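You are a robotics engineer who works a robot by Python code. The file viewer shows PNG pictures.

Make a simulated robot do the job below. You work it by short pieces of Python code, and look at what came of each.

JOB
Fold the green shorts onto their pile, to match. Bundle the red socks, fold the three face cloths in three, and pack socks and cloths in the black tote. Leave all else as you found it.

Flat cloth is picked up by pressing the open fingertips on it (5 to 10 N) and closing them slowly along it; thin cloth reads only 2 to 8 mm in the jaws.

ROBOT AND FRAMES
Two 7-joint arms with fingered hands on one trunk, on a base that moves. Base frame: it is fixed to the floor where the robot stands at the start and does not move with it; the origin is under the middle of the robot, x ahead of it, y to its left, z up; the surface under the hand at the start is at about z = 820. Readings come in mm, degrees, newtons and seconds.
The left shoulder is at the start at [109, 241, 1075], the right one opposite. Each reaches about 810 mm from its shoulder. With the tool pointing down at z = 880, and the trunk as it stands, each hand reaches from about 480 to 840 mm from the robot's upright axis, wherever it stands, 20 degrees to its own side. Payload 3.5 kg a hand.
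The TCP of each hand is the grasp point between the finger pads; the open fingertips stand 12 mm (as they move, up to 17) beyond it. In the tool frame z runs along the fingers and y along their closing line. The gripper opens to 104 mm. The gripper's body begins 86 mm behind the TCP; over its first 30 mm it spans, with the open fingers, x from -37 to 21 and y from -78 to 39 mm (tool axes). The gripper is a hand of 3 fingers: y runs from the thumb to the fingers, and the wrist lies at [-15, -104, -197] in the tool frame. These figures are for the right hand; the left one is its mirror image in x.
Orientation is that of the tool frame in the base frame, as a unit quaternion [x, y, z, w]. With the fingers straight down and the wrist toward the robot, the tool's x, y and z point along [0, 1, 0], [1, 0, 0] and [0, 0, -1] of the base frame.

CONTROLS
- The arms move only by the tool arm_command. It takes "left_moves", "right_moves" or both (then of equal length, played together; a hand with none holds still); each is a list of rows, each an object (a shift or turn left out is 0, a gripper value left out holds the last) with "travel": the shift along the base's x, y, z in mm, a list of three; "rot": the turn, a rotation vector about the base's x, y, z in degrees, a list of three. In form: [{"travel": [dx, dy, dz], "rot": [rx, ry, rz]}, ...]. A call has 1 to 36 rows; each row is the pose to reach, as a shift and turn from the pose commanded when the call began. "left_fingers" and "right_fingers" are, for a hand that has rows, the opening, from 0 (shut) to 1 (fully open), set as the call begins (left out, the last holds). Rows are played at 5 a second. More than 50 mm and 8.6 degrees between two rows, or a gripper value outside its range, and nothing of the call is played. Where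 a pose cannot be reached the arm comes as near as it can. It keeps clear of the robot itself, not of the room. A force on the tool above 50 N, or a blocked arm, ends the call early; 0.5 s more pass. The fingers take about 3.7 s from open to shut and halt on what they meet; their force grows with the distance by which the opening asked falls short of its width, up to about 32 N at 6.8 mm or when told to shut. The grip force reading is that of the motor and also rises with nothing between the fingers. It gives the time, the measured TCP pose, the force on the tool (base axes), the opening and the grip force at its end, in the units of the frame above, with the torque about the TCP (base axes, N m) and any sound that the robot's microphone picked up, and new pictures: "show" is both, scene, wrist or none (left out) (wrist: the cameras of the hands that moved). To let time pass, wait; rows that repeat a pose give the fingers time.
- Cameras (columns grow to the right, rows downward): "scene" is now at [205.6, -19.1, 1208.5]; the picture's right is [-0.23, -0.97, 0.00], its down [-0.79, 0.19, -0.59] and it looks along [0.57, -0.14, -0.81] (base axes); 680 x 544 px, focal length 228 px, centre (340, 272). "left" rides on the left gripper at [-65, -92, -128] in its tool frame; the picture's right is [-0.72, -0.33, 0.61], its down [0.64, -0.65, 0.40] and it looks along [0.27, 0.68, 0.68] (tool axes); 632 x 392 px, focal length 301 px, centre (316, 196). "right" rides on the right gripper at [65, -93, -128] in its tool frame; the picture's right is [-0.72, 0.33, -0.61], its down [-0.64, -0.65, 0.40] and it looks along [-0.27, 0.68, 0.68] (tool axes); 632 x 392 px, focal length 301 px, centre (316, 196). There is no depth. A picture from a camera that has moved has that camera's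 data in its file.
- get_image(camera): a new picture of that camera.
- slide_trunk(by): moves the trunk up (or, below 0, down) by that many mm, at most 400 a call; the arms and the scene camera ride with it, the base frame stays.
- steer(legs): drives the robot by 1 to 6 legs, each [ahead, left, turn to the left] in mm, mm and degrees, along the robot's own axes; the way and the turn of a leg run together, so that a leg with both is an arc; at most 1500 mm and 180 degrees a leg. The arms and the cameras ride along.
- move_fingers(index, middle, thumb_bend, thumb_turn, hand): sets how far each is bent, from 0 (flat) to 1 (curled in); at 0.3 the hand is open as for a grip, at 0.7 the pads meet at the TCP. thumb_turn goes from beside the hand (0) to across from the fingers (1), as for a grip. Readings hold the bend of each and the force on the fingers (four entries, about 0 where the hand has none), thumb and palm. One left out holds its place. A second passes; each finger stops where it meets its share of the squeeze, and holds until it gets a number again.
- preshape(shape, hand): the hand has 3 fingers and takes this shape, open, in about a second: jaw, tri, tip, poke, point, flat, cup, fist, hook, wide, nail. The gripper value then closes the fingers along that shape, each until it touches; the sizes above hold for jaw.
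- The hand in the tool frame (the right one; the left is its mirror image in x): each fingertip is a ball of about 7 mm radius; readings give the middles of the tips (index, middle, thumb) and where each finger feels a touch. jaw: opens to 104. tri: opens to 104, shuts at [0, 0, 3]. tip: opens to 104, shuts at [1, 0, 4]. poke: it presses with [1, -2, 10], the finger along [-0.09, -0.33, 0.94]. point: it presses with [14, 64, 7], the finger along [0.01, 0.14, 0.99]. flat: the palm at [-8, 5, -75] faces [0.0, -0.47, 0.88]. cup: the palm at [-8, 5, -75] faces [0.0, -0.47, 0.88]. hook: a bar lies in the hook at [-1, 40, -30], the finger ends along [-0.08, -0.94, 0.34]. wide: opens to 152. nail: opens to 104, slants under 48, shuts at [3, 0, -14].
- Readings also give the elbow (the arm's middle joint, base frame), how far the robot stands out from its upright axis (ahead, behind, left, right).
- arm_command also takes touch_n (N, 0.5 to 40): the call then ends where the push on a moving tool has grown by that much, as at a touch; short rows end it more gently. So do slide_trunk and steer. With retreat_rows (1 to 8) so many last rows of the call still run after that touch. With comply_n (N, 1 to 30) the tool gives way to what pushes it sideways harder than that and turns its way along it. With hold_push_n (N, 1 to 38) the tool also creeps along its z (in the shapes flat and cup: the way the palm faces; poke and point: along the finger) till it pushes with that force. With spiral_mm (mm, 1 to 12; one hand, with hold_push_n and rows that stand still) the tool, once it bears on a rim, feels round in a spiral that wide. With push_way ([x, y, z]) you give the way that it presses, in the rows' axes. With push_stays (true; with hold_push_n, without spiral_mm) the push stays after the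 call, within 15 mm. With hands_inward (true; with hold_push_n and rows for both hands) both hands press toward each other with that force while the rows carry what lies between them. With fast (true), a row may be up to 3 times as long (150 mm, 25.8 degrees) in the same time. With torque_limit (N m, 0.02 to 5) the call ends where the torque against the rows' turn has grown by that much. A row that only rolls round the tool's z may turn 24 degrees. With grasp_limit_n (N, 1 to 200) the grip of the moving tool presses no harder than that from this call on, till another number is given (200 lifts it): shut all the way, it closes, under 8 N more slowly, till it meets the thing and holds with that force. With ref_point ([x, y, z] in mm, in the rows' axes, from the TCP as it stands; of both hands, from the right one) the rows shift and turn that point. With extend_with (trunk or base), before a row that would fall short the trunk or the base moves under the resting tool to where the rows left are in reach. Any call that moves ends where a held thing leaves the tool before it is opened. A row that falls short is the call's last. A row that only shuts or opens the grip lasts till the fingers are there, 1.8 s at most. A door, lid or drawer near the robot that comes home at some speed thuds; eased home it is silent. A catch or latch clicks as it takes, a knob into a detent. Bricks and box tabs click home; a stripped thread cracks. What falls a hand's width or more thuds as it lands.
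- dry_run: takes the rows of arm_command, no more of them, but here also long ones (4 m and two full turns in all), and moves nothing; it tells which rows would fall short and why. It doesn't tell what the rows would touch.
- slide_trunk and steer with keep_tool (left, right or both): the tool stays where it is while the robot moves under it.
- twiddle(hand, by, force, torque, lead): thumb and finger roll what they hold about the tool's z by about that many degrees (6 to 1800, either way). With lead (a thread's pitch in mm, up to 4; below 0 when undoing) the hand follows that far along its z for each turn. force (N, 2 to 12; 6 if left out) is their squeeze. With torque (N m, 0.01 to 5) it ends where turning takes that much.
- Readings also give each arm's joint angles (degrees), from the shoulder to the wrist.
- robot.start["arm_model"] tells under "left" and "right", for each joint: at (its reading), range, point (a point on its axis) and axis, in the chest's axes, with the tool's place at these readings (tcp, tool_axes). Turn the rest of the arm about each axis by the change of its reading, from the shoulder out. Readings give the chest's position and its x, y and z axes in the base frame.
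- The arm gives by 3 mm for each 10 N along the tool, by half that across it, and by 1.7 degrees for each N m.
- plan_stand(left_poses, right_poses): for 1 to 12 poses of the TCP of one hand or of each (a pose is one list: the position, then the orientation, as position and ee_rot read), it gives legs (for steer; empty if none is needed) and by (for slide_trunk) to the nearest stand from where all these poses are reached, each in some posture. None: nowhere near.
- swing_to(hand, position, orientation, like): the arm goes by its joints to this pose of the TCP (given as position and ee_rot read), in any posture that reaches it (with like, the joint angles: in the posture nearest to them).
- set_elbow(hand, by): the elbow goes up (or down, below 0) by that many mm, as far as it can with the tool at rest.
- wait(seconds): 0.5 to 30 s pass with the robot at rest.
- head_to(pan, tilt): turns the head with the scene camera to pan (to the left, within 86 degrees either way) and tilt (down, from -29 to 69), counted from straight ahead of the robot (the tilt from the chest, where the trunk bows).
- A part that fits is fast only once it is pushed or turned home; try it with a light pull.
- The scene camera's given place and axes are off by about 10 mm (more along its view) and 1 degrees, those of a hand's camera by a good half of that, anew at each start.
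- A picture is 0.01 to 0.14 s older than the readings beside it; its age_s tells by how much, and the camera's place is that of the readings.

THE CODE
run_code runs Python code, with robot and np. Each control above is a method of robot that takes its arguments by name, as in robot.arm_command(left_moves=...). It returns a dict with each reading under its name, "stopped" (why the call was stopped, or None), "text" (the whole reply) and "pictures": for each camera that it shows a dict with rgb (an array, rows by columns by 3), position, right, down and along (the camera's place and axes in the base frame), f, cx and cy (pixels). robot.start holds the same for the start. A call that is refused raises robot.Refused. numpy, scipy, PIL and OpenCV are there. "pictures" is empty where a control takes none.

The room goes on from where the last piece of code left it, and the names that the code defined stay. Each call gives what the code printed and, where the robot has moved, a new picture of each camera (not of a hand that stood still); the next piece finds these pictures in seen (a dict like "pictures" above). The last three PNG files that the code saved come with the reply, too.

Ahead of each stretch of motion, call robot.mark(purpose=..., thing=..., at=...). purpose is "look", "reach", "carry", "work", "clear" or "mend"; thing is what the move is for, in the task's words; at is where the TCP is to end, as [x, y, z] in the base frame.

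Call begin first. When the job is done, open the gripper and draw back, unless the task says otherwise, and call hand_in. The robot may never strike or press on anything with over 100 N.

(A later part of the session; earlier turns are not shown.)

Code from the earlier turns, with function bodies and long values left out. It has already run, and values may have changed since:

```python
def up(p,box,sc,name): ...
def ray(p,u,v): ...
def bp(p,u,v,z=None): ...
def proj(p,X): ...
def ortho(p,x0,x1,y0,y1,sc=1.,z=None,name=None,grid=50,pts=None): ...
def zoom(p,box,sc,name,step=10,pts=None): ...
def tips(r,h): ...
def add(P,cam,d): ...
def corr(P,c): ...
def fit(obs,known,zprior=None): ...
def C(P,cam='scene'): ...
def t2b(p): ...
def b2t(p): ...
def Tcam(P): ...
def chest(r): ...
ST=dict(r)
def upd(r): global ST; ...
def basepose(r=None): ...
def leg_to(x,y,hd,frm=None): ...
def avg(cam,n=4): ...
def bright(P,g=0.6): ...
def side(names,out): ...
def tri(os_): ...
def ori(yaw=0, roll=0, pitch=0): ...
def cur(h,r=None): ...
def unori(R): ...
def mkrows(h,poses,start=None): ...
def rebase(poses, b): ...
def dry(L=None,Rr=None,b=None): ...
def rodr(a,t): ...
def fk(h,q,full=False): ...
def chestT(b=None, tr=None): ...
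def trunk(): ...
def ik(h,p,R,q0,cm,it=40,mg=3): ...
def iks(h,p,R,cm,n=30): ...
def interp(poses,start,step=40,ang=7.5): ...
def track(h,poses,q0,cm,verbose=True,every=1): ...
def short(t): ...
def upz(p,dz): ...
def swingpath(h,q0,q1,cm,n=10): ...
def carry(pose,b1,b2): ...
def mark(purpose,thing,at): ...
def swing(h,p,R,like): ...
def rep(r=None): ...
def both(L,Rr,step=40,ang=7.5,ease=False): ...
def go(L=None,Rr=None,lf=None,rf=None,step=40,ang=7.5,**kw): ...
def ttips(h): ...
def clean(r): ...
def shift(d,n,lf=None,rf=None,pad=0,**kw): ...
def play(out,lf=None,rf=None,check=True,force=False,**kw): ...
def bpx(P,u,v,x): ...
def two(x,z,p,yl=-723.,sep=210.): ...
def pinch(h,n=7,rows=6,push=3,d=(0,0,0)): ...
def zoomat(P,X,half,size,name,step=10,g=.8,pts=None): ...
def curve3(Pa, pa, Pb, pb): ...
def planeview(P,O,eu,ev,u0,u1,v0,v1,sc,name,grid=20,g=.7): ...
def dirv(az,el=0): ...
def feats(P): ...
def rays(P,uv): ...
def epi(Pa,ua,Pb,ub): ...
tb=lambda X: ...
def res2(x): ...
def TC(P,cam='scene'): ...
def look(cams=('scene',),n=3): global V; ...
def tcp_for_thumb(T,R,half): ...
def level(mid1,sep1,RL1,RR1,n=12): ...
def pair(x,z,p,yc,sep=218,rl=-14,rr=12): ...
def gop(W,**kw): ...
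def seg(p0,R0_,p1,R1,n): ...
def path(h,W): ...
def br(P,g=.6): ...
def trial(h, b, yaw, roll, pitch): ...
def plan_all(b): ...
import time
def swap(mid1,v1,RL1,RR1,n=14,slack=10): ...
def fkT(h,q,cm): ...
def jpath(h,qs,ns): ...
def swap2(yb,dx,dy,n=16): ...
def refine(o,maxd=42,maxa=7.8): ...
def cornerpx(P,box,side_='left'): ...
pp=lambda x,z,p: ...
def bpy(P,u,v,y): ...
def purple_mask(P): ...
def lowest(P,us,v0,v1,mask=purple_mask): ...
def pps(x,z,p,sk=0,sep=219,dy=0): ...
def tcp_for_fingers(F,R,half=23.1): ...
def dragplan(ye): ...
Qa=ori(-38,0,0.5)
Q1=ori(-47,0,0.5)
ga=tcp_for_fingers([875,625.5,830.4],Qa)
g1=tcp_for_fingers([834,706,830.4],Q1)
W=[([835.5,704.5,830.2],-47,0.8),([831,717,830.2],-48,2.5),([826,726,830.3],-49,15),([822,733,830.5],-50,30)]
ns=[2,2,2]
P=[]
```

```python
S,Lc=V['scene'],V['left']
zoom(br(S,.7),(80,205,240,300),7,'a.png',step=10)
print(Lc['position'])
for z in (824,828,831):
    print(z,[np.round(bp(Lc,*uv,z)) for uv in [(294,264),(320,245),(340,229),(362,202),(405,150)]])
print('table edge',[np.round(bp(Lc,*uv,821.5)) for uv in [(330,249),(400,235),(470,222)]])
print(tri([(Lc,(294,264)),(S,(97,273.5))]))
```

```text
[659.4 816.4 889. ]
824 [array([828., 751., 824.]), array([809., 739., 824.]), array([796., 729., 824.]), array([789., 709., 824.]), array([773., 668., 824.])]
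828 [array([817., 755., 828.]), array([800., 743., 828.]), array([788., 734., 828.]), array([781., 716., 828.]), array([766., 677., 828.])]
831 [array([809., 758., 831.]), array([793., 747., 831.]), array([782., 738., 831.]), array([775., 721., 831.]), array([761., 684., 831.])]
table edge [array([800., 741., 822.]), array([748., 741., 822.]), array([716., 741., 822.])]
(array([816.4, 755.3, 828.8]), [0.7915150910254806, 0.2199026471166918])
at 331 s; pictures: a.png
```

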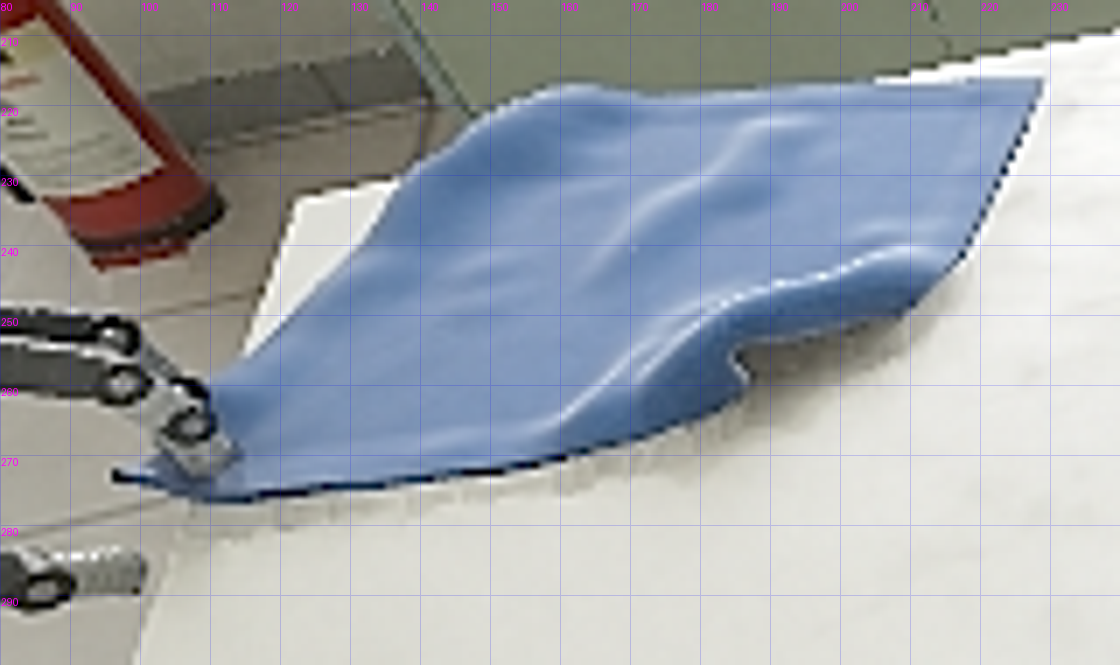

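```python
p0,R0_=cur('left');inn=np.array([3.5,-11.5,0])
mark('reach','blue face cloth',p0+[0,2,7])
play({'left':path('left',[(p0+[0,0,7],R0_,1),(p0+inn+[0,0,7],R0_,1),(p0+inn+[0,0,-0.8],R0_,2),(p0+inn+[0,0,-0.8],R0_,1),(p0+[0,1.5,-0.8],R0_,3)])})
print(ttips('left'),b2t(ST['left_ft_force']))
look(('scene','left'),n=2);S,Lc=V['scene'],V['left']
zoom(br(Lc,.6),(240,180,440,340),5,'a.png',step=20)
zoom(br(S,.7),(70,245,150,305),10,'b.png',step=10)
```

```text
[[814.6 729.1 829.9]
 [828.2 739.9 830.2]
 [792.6 765.3 807.2]] [ 1.1 -1.4  3. ]
at 333 s; pictures: scene, a.png, b.png
```

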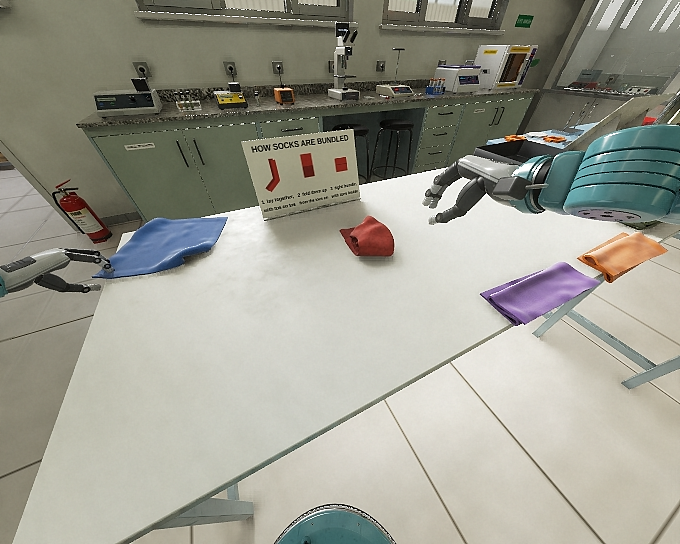

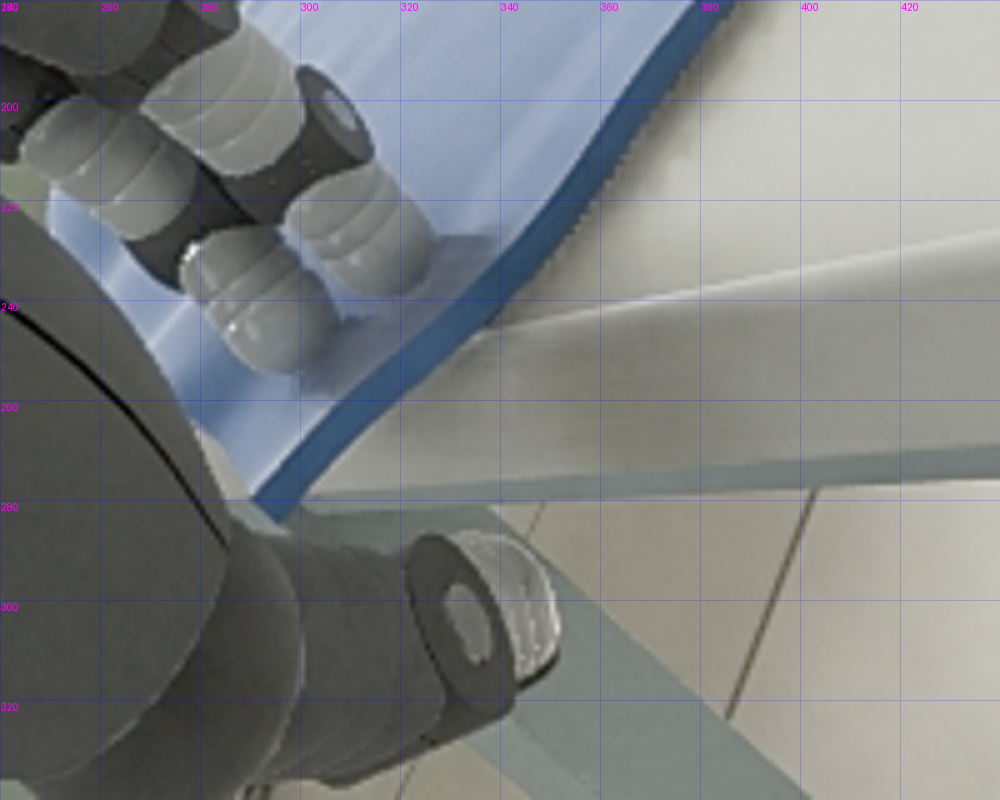

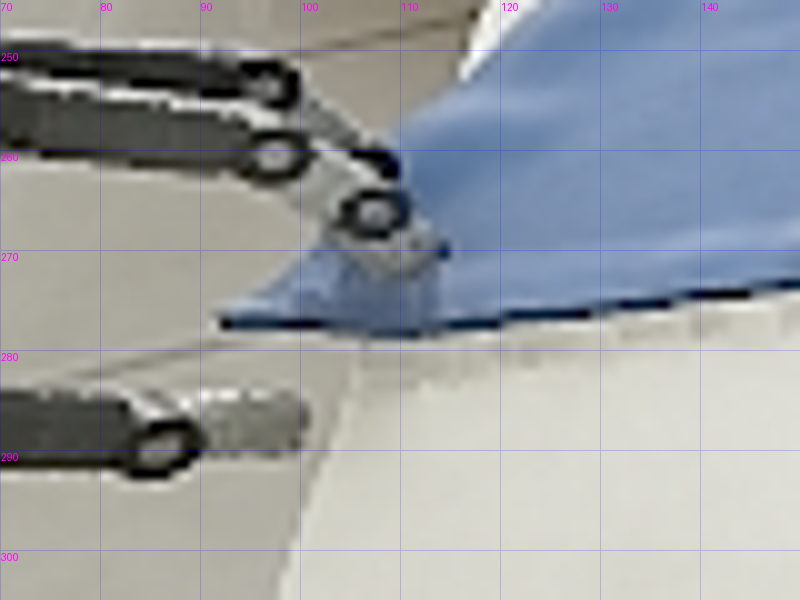

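```python
d_=np.array([np.cos(np.radians(-50)),np.sin(np.radians(-50)),0])
shift({'left':4.5*d_+[0,0,7.2]},5,lf=0,pad=1)
print(ST['left_gripper_force'],ST['left_width'],ttips('left'),b2t(ST['left_ft_force']))
look(('left',),n=1);zoom(br(V['left'],.6),(240,180,440,340),5,'a.png',step=20)
if ST['left_gripper_force']>25:
    p0,R0_=cur('left');bb=basepose()
    top=carry((np.array([570,30,1250.]),ori(0,0,50)),(0,0,0),bb)
    P=refine({'left':path('left',[(p0+[0,3,22],R0_,1),(p0+[-15,-35,110],ori(-45,0,32),3),(top[0],top[1],13)])})['left']
    print(short(dry(P)));track('left',P,ST['left_joint angles'],chestT(),every=3)
```

```text
16.6 0.0 [[811.9 735.3 830. ]
 [820.6 750.1 824.7]
 [805.2 751.6 819.8]] [0.6 0.3 2. ]
at 335 s; pictures: scene, left, a.png
```

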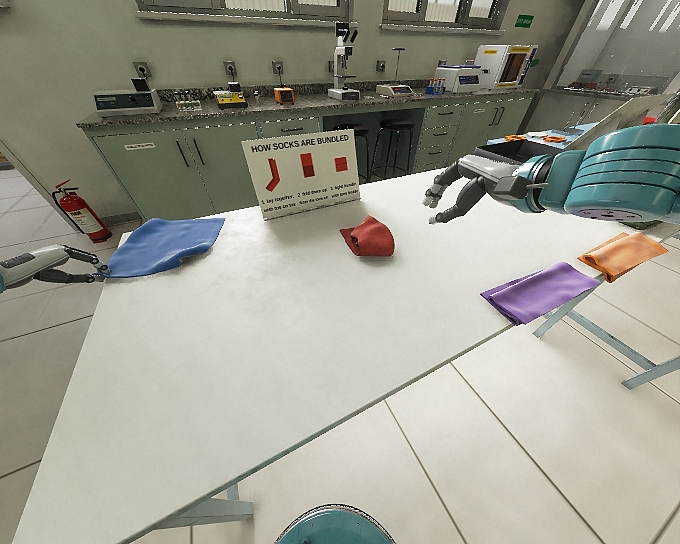

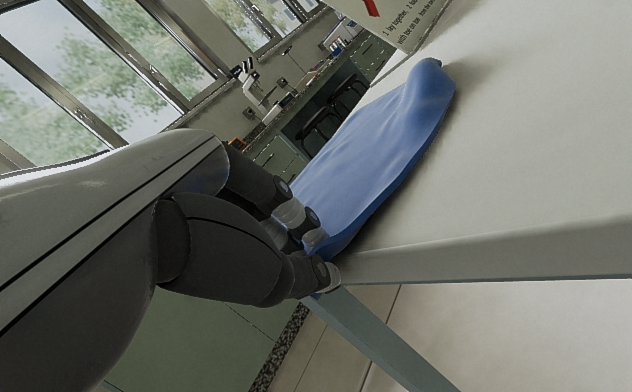

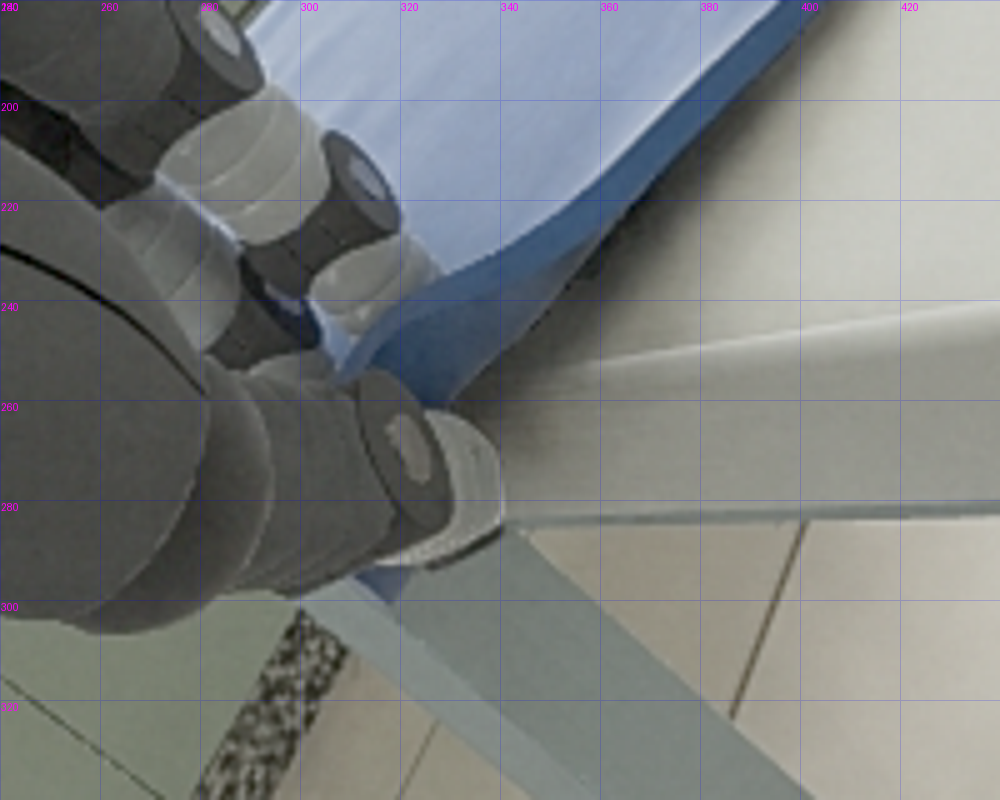

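```python
p0,R0_=cur('left')
mark('carry','blue face cloth',p0+[0,0,14])
shift({'left':[0,0,14]},3,pad=1)
print(ST['left_gripper_force'],ST['left_width'],ttips('left'),b2t(ST['left_ft_force']))
look(('scene','left'),n=1);zoom(br(V['left'],.6),(240,180,440,340),5,'a.png',step=20)
zoom(br(V['scene'],.7),(70,245,150,305),10,'b.png',step=10)
```

```text
32.0 0.0 [[810.7 737.6 843.3]
 [818.8 754.5 839.1]
 [805.1 749.5 835.3]] [ 0.4 -0.1 -0.1]
at 336 s; pictures: scene, left, a.png, b.png
```

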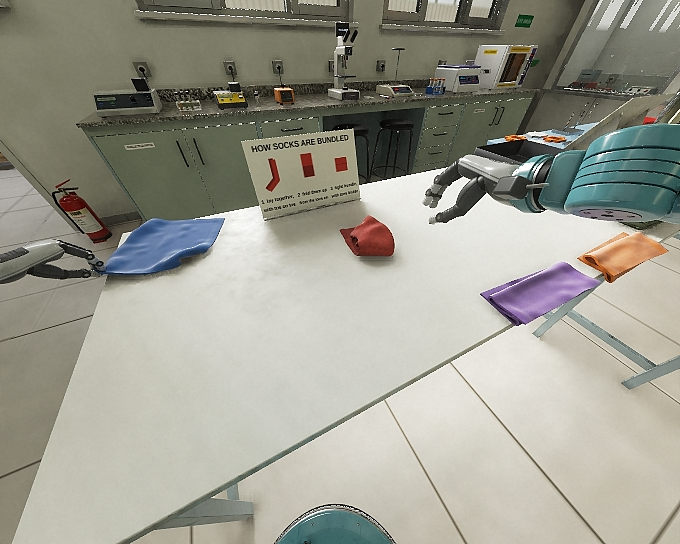

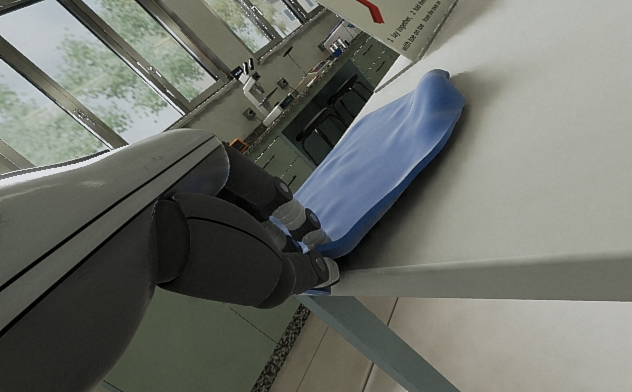

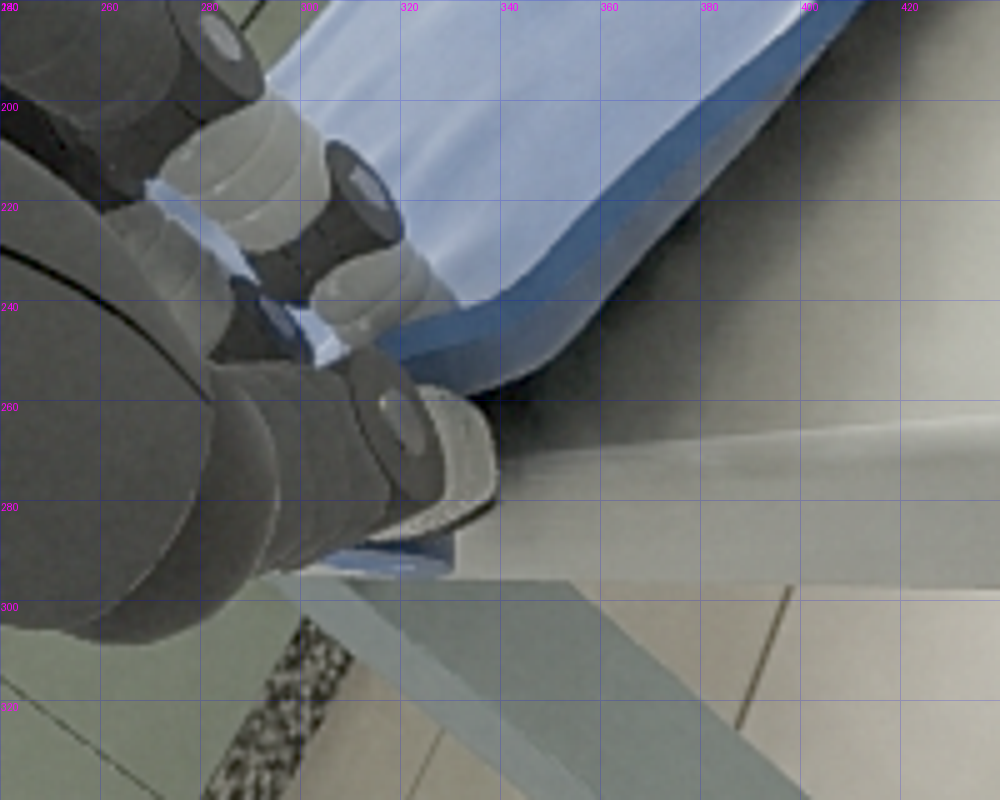

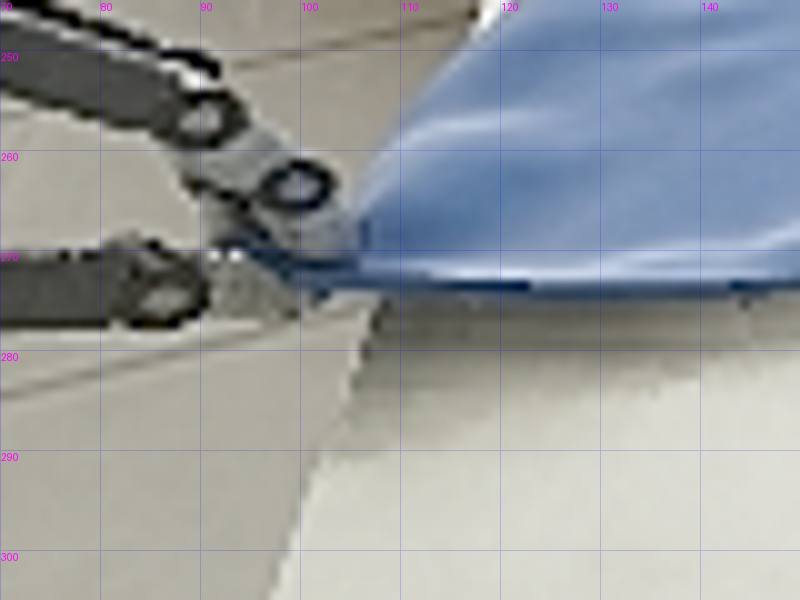

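```python
p0,R0_=cur('left');bb=basepose();pr,Rr_=cur('right')
top=carry((np.array([570,30,1250.]),ori(0,0,50)),(0,0,0),bb)
rp=carry((np.array([590,-140,1050.]),ori(8,66,4)),(0,0,0),bb)
Lp=path('left',[(p0+[-15,-35,90],ori(-45,0,28),3),(top[0],top[1],15)])
Rp=path('right',[(pr,Rr_,8),(rp[0],rp[1],10)])
o=refine({'left':Lp,'right':Rp})
track('left',o['left'],ST['left_joint angles'],chestT(),every=4);track('right',o['right'],ST['right_joint angles'],chestT(),every=8)
mark('carry','blue face cloth',top[0])
play(o)
rep()
```

```text
l 0 [802.7 736.  870.6] [-48.2  -0.   29.1] [ 58.2  73.  -43.2  60.9 137.3 -43.4 -69.1] err 0 0 elb [ 410.7  897.1 1017.4]
l 4 [758.7 656.5 973.2] [-42.6   0.5  30.9] [ 70.4  85.2 -52.   95.3 103.7 -27.7 -17.7] err 0 0 elb [ 381.5  928.3 1067.7]
l 8 [ 690.6  544.1 1058.4] [-37.8   1.1  36.8] [ 80.1  78.4 -47.9 121.   53.1 -45.4  40.9] err 0 0 elb [ 407.9  907.6 1064. ]
l 12 [ 622.5  431.7 1143.5] [-32.5   1.2  42.7] [ 96.5  50.5 -49.  128.5  36.1 -82.5  56.6] err 0 0 elb [ 492.2  788.5 1070.3]
l 16 [ 554.4  319.3 1228.7] [-26.7   0.4  48.5] [ 114.3   20.5  -57.9  115.9   24.6 -103.7   63.6] err 0 0 elb [ 502.1  633.4 1145.5]
l 17 [ 537.3  291.2 1250. ] [-25.1   0.   50. ] [ 118.2   13.6  -59.7  109.9   22.4 -105.8   64.6] err 0 0 elb [ 489.2  599.8 1166.3]
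r 0 [ 474.8   88.9 1009.8] [-25.5  24.7  22.2] [ 134.6   61.3 -115.8  121.7   48.   -39.    90.6] err 0 0 elb [  35.8  -49.  1153.7]
r 8 [ 475.7   92.9 1013.8] [-25.2  28.9  20.2] [ 135.1   61.8 -116.2  119.9   53.7  -34.5   88. ] err 0 0 elb [  32.7  -49.3 1153.4]
r 16 [ 482.4  124.8 1046. ] [-18.5  61.8   5.5] [117.1  62.8 -99.8 103.4 132.4 -23.5  29.1] err 0 0 elb [  42.8  -55.8 1111.1]
r 17 [ 483.3  128.8 1050. ] [-17.1  66.    4. ] [112.2  62.3 -95.  101.4 139.2 -25.5  24.3] err 0 0 elb [  47.4  -56.1 1100.3]
left [ 537.7  291.3 1249.6] [-25.3  -0.   50. ] w 0.0 gf 32.2 F [ 0.9  0.  -0.6] q [ 118.   13.  -59.  110.   22. -106.   64.] elb [ 490.  598. 1163.]
right [ 483.3  128.9 1050.8] [-17.   66.    4.2] w 24.1 gf 0.0 F [ 0.2 -1.1  1. ] q [110.  62. -92. 101. 137. -26.  25.] elb [  48.  -57. 1096.]
base [  8.5 506.2 -25.1] trunk [  90.1 1083.7   14.2] [-178.0, 576.0] clock 340.4
at 340 s; pictures: scene, right, left
```

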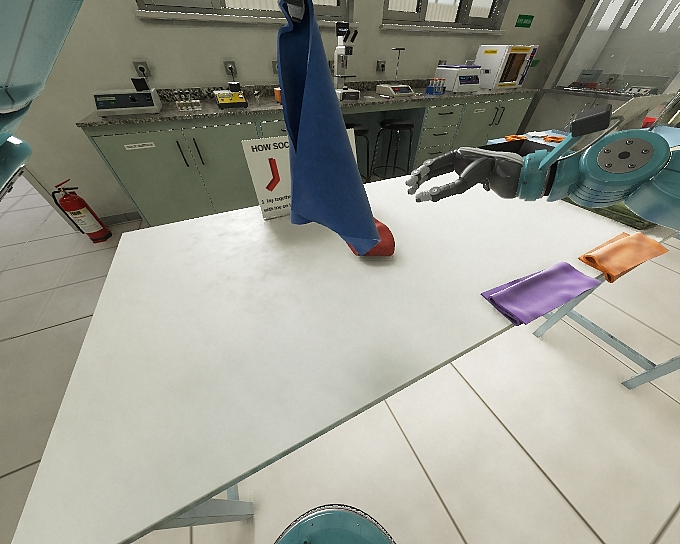

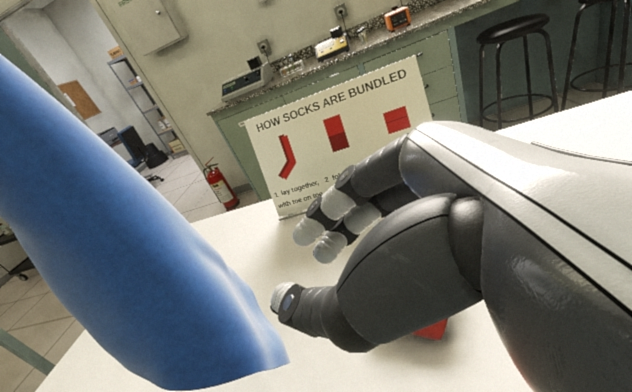

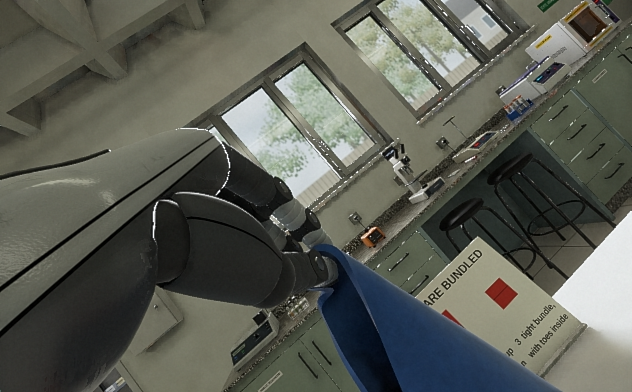

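```python
mark('carry','blue face cloth',[352,190,1250])
r=upd(robot.steer(legs=[leg_to(-220,158,0)]));print(clean(r))
rep()
time.sleep(2.2)
look(('scene','left','right'),n=1)
zoom(br(V['scene'],.7),(240,0,400,280),4,'a.png',step=20)
zoom(br(V['left'],.5),(240,180,560,392),3.5,'b.png',step=20)
zoom(br(V['right'],.8),(0,20,330,392),3,'c.png',step=20)
```

```text
[]
left [ 353.3  192.2 1249.4] [ 0.1  0.2 50.1] w 0.0 gf 32.6 F [1.1 0.  0. ] q [ 118.   13.  -59.  110.   22. -106.   64.] elb [ 178.  449. 1162.]
right [ 375.    22.5 1049.8] [ 8.6 66.   4.2] w 24.1 gf 0.2 F [ 0.4 -0.9  1.3] q [110.  62. -93. 101. 137. -26.  26.] elb [  63. -333. 1095.]
base [-213.8  159.3    0.6] trunk [  87.6 1083.7   14.2] [-178.0, 576.0] clock 343.3
at 346 s; pictures: scene, right, left, a.png, b.png, c.png
```

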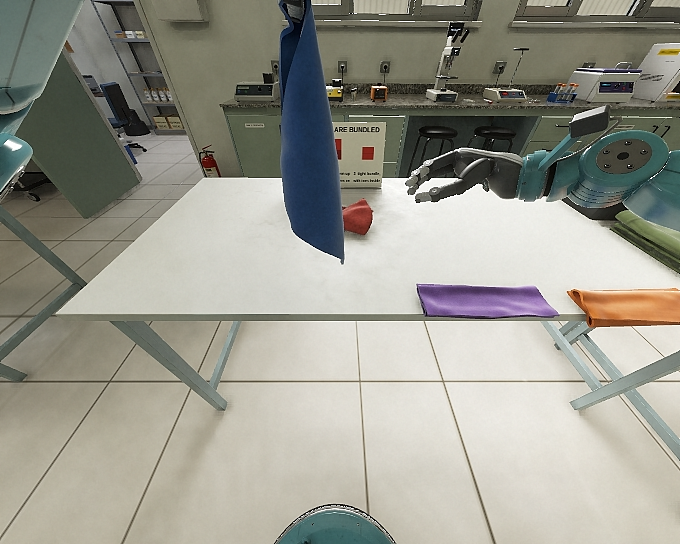

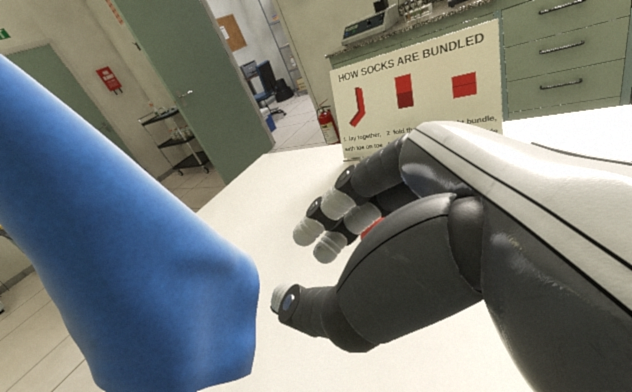

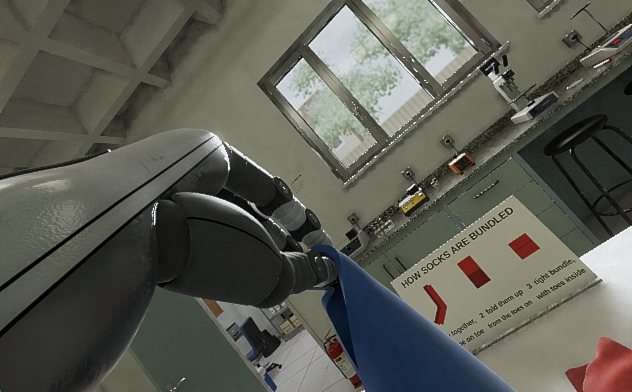

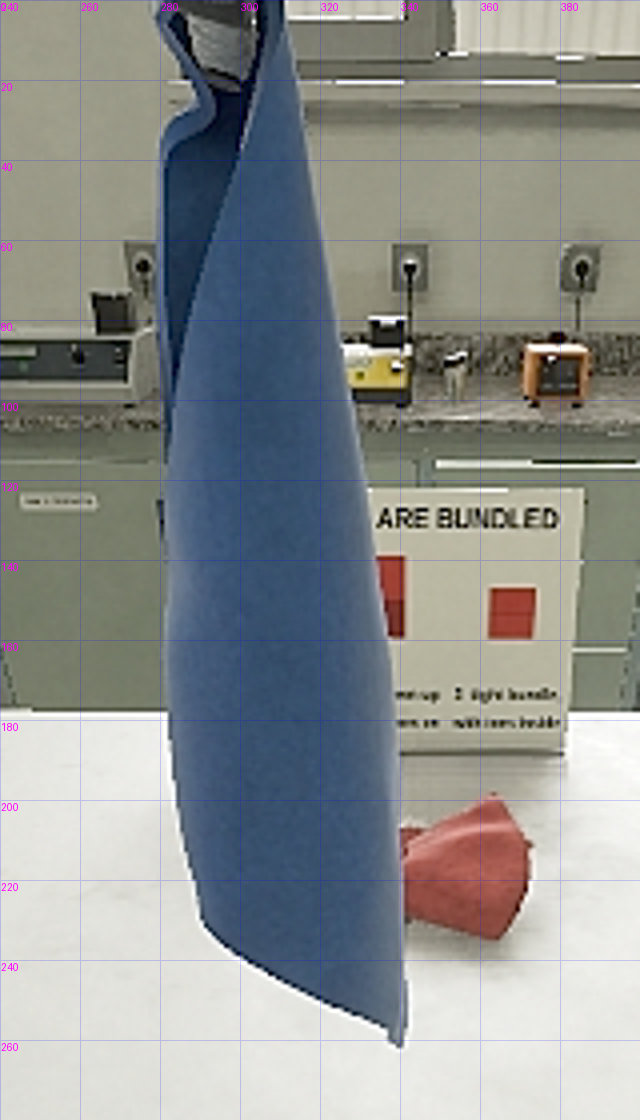

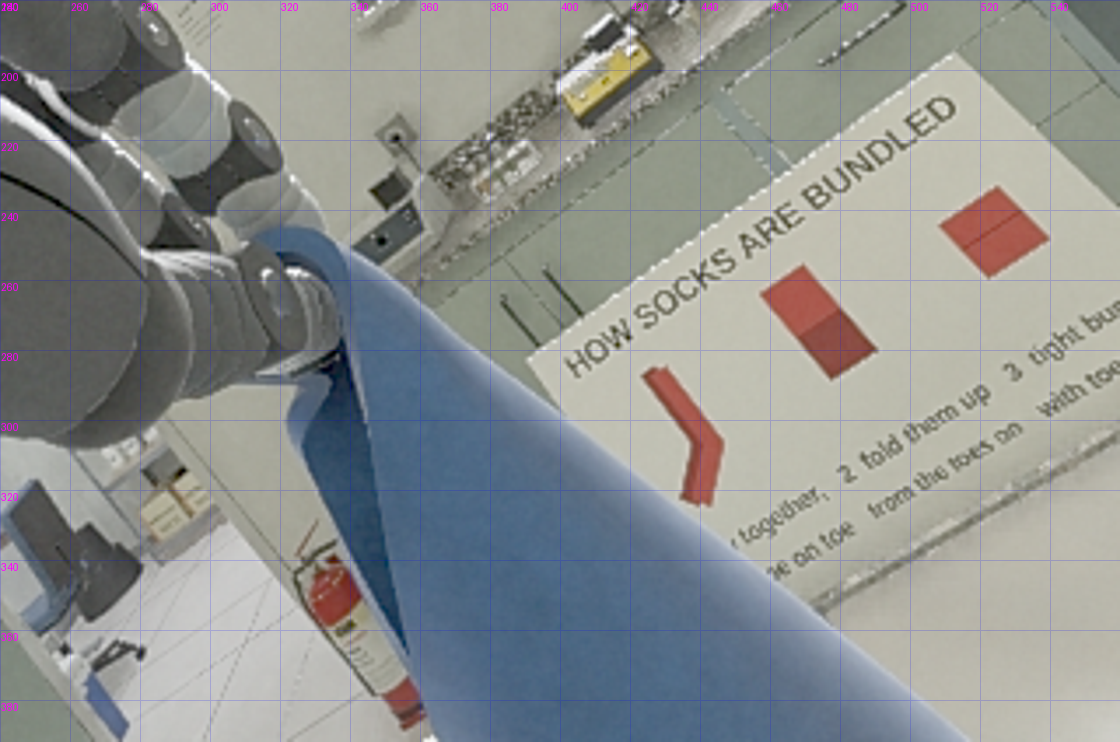

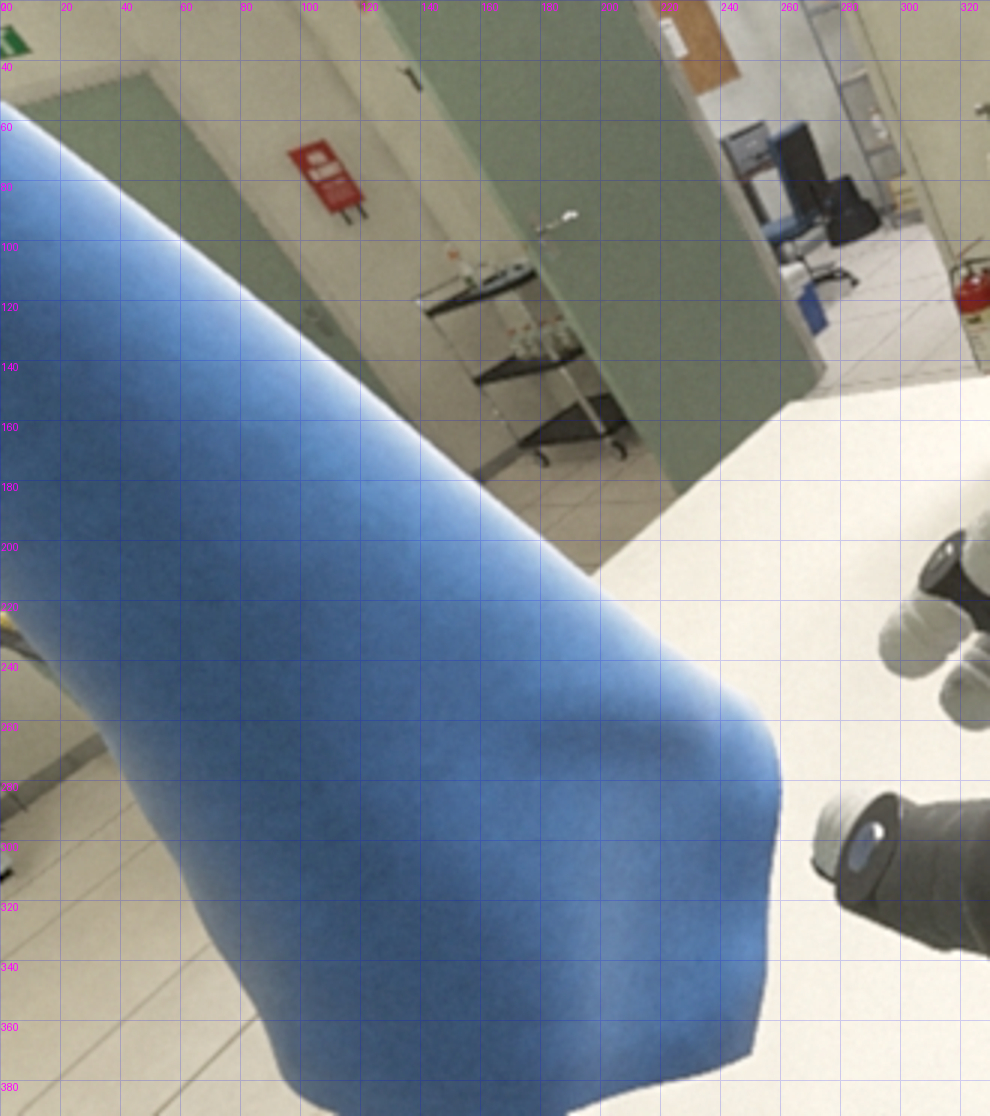

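```python
S,Rc=V['scene'],V['right']
C_,e=tri([(S,(340,261.5)),(Rc,(250.5,371))]);print('C',C_,e,np.linalg.norm(C_-cur('left')[0]))
print('CR edge',curve3(Rc,[(230,378),(200,387),(125,392),(97,382)],S,[(340,261),(335,256),(320,250),(305,242),(295,235),(291,231),(288,215)]))
print('CL edge',curve3(Rc,[(253,350),(256,325),(259,295),(259,275)],S,[(340,261.5),(341.5,250),(341,235),(340,215),(339,195),(337,175)]))
pl,Rl=cur('left');pr,Rr_=cur('right')
Lp=path('left',[([365,185,1262],ori(-88,0,45),13)])
Rp=path('right',[([385,45,985],ori(18,82,0),13)])
track('left',Lp,ST['left_joint angles'],chestT(),every=4);track('right',Rp,ST['right_joint angles'],chestT(),every=4)
print(short(dry(Lp,Rp)))
```

```text
C [352.  145.3 909.3] [2.042483377688383, 4.696211283417846] 343.3510525221608
CR edge [[334.  144.2 923.4   3.4]
 [314.8 146.4 944.6   1.3]
 [284.6 162.3 986.8   0.1]
 [279.3 178.7 999.8   0.2]]
CL edge [[364.5 146.3 916.2   0. ]
 [380.9 144.9 933.5   0.1]
 [401.6 145.9 952.5   0.1]
 [414.1 146.9 967.5   0.1]]
l 0 [ 354.2  191.7 1250.4] [-7.   0.6 49.7] [115.5  16.7 -55.8 112.1  25.6 -99.3  60.8] err 0 0 elb [ 177.4  466.9 1152.2]
l 4 [ 357.8  189.4 1254.2] [-34.9   1.6  48.1] [107.1  26.9 -44.5 109.7  48.5 -70.9  41. ] err 0 0 elb [ 166.8  521.2 1113.2]
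l 8 [ 361.4  187.2 1258.1] [-61.8   1.3  46.4] [103.7  26.7 -37.7  90.9  86.9 -58.7   1.2] err 0 0 elb [ 167.7  522.5 1098.9]
l 12 [ 365.  185. 1262.] [-88.   0.  45.] [109.4  13.6 -31.1  54.6 113.9 -79.6 -36.8] err 0 0 elb [ 183.9  459.3 1129.9]
r 0 [ 375.7   24.3 1044.8] [ 9.3 67.2  3.8] [107.9  61.9 -90.8 100.4 139.8 -26.5  22.8] err 0 0 elb [  64.8 -331.5 1089.2]
r 4 [ 378.8   31.2 1024.9] [12.1 72.1  2.3] [ 98.4  59.3 -84.3  96.  148.4 -29.4  13.2] err 0 0 elb [  75.4 -323.7 1063.6]
r 8 [ 381.9   38.1 1004.9] [15. 77.  1.] [ 90.5  55.9 -79.   90.7 155.2 -33.6   5.5] err 0 0 elb [  85.7 -312.8 1038.4]
r 12 [385.  45. 985.] [18. 82. -0.] [ 84.2  51.7 -75.2  84.6 160.6 -38.8  -0.5] err 0 0 elb [  95.8 -298.4 1014.4]
every row is in reach
at 348 s; pictures: scene
```

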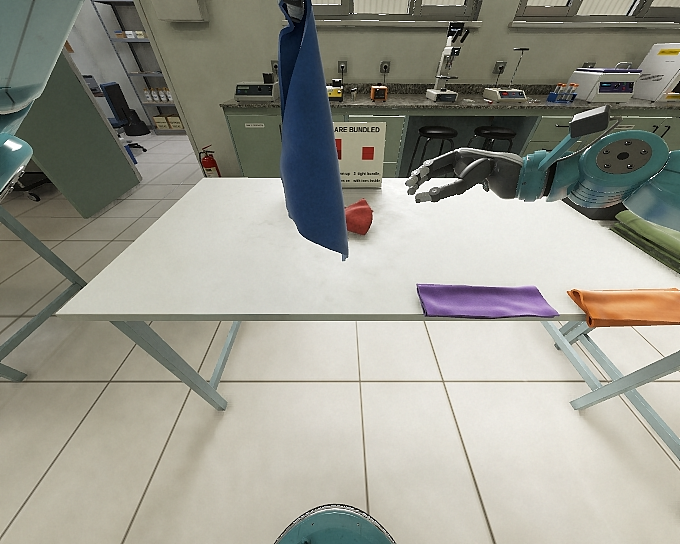

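```python
Lp=path('left',[([375,195,1265],ori(-86,0,45),13)])
Rp=path('right',[([332,72,972],ori(8,80,0),13)])
# later stages, for the reach test only
R2=seg([332,72,972],ori(8,80,0),[331,165,968],ori(8,82,0),3);L2=[Lp[-1]]*3
Lend=np.array([335,300,1075.]);Rend=np.array([335,10,1075.])
L3=seg(Lp[-1][0],Lp[-1][1],Lend,ori(0,-50,25),14);R3=seg(R2[-1][0],R2[-1][1],Rend,ori(0,15,15),14)
q,w=track('left',Lp+L2+L3,ST['left_joint angles'],chestT(),every=5);q,w=track('right',Rp+R2+R3,ST['right_joint angles'],chestT(),every=3)
print(short(dry(Lp+L2+L3,Rp+R2+R3)))
```

```text
l 0 [ 355.   192.4 1250.6] [-6.8  0.6 49.7] [115.5  16.8 -55.8 112.   25.6 -99.3  60.8] err 0 0 elb [ 177.3  467.1 1152.3]
l 5 [ 363.3  193.5 1256.6] [-40.7   1.6  47.7] [105.9  28.3 -42.6 105.8  56.6 -65.1  33. ] err 0 0 elb [ 163.9  528.9 1108.1]
l 10 [ 371.7  194.6 1262.6] [-73.3   0.8  45.7] [105.1  21.6 -33.8  74.5 102.6 -66.3 -19.6] err 0 0 elb [ 176.1  499.3 1107.1]
l 15 [ 375.  195. 1265.] [-86.  -0.  45.] [110.3  14.1 -31.1  52.5 113.1 -79.7 -37.4] err 0 0 elb [ 182.4  462.2 1134.7]
l 20 [ 360.7  232.5 1197.1] [-50.3 -23.5  45.2] [ 90.7  32.9 -32.3  90.6 103.4 -58.6  -2.9] err 0 0 elb [ 149.9  553.4 1041.2]
l 25 [ 346.4  270.  1129.3] [-19.3 -41.8  36.2] [ 78.   49.7 -34.7 113.8  83.5 -45.2  35.6] err 0 0 elb [  85.8  621.6 1008.1]
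l 29 [ 335.  300. 1075.] [  0. -50.  25.] [ 67.4  58.4 -32.9 126.8  62.2 -46.4  68.7] err 0 0 elb [ 40.7 650.3 995.3]
r 0 [ 371.7   26.3 1043.8] [ 8.5 67.1  3.9] [109.   62.6 -92.3 102.5 138.  -24.6  24.9] err 0 0 elb [  61.5 -333.6 1091.5]
r 3 [ 361.7   37.8 1025.9] [ 8.3 70.3  2.9] [104.2  63.  -91.1 105.5 140.4 -20.4  22.7] err 0 0 elb [  59.9 -335.  1078.3]
r 6 [ 351.8   49.2 1007.9] [ 8.2 73.6  2. ] [ 98.2  63.1 -88.7 107.9 143.2 -16.6  19.4] err 0 0 elb [  58.9 -335.1 1062.6]
r 9 [341.9  60.6 990. ] [ 8.1 76.8  1. ] [ 90.9  62.6 -84.9 109.9 146.3 -13.5  15.4] err 0 0 elb [  57.8 -333.9 1043.5]
r 12 [332.  72. 972.] [ 8. 80.  0.] [ 82.3  61.6 -79.6 111.3 149.  -11.2  10.9] err 0 0 elb [  55.7 -331.  1020.6]
r 15 [331. 165. 968.] [ 8. 82. -0.] [ 90.8  47.8 -92.3 111.5 147.3   4.8  15.5] err 0 0 elb [ 114.6 -282.8 1025.8]
r 18 [331.9 131.8 990.9] [ 4.9 67.6  2.2] [ 126.1   48.6 -123.2  118.2  160.2   10.4   12.6] err 0 0 elb [ 105.  -288.9 1145.3]
r 21 [ 332.7   98.6 1013.9] [ 2.4 53.3  5.2] [ 151.2   41.6 -144.   120.2  161.     9.2   17.8] err 4 2 elb [  75.6 -266.6 1236. ]
r 24 [ 333.6   65.4 1036.8] [ 0.7 39.   8.7] [ 154.2   41.6 -144.   111.1  161.    -3.7   10.4] err 31 11 elb [  67.1 -266.6 1245.2]
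r 27 [ 334.4   32.1 1059.7] [-0.  24.7 12.4] [ 167.    40.4 -144.   122.1   70.5  -26.4  100.7] err 18 1 elb [  27.7 -262.1 1282.1]
r 29 [ 335.   10. 1075.] [ 0. 15. 15.] [ 167.    38.7 -144.   120.4   69.4  -32.1   96.2] err 40 2 elb [  30.2 -254.6 1287. ]
every row is in reach
at 348 s; pictures: scene
```

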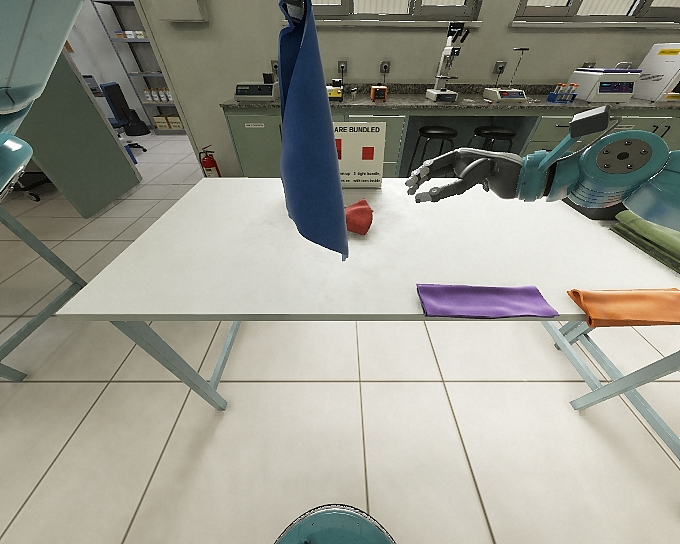

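```python
Lp=path('left',[([375,185,1292],ori(-84,0,45),14)])
Rp=path('right',[([333,62,1000],ori(4,78,0),14)])
mark('reach','blue face cloth',[333,62,1000])
play({'left':Lp,'right':Rp},rf=.42)
rep()
time.sleep(2.2)
look(('scene','right'),n=1)
zoom(br(V['scene'],.7),(240,0,420,280),4,'a.png',step=20)
zoom(br(V['right'],.8),(0,20,400,392),2.8,'c.png',step=20)
```

```text
left [ 374.4  184.4 1292.3] [-83.9  -0.1  45.3] w 0.0 gf 31.1 F [ 2.1 -1.7 -0.7] q [114.  11. -28.  49. 108. -80. -35.] elb [ 181.  446. 1154.]
right [332.5  61.6 999.9] [ 4.1 77.9 -0.2] w 43.2 gf 0.0 F [ 1.1 -1.1  1.7] q [ 98.  65. -93. 116. 138.  -6.  28.] elb [  50. -342. 1061.]
base [-214.   158.7    0.6] trunk [  87.8 1083.2   14.3] [-178.0, 576.0] clock 351.1
at 352 s; pictures: scene, right, left, a.png, c.png
```

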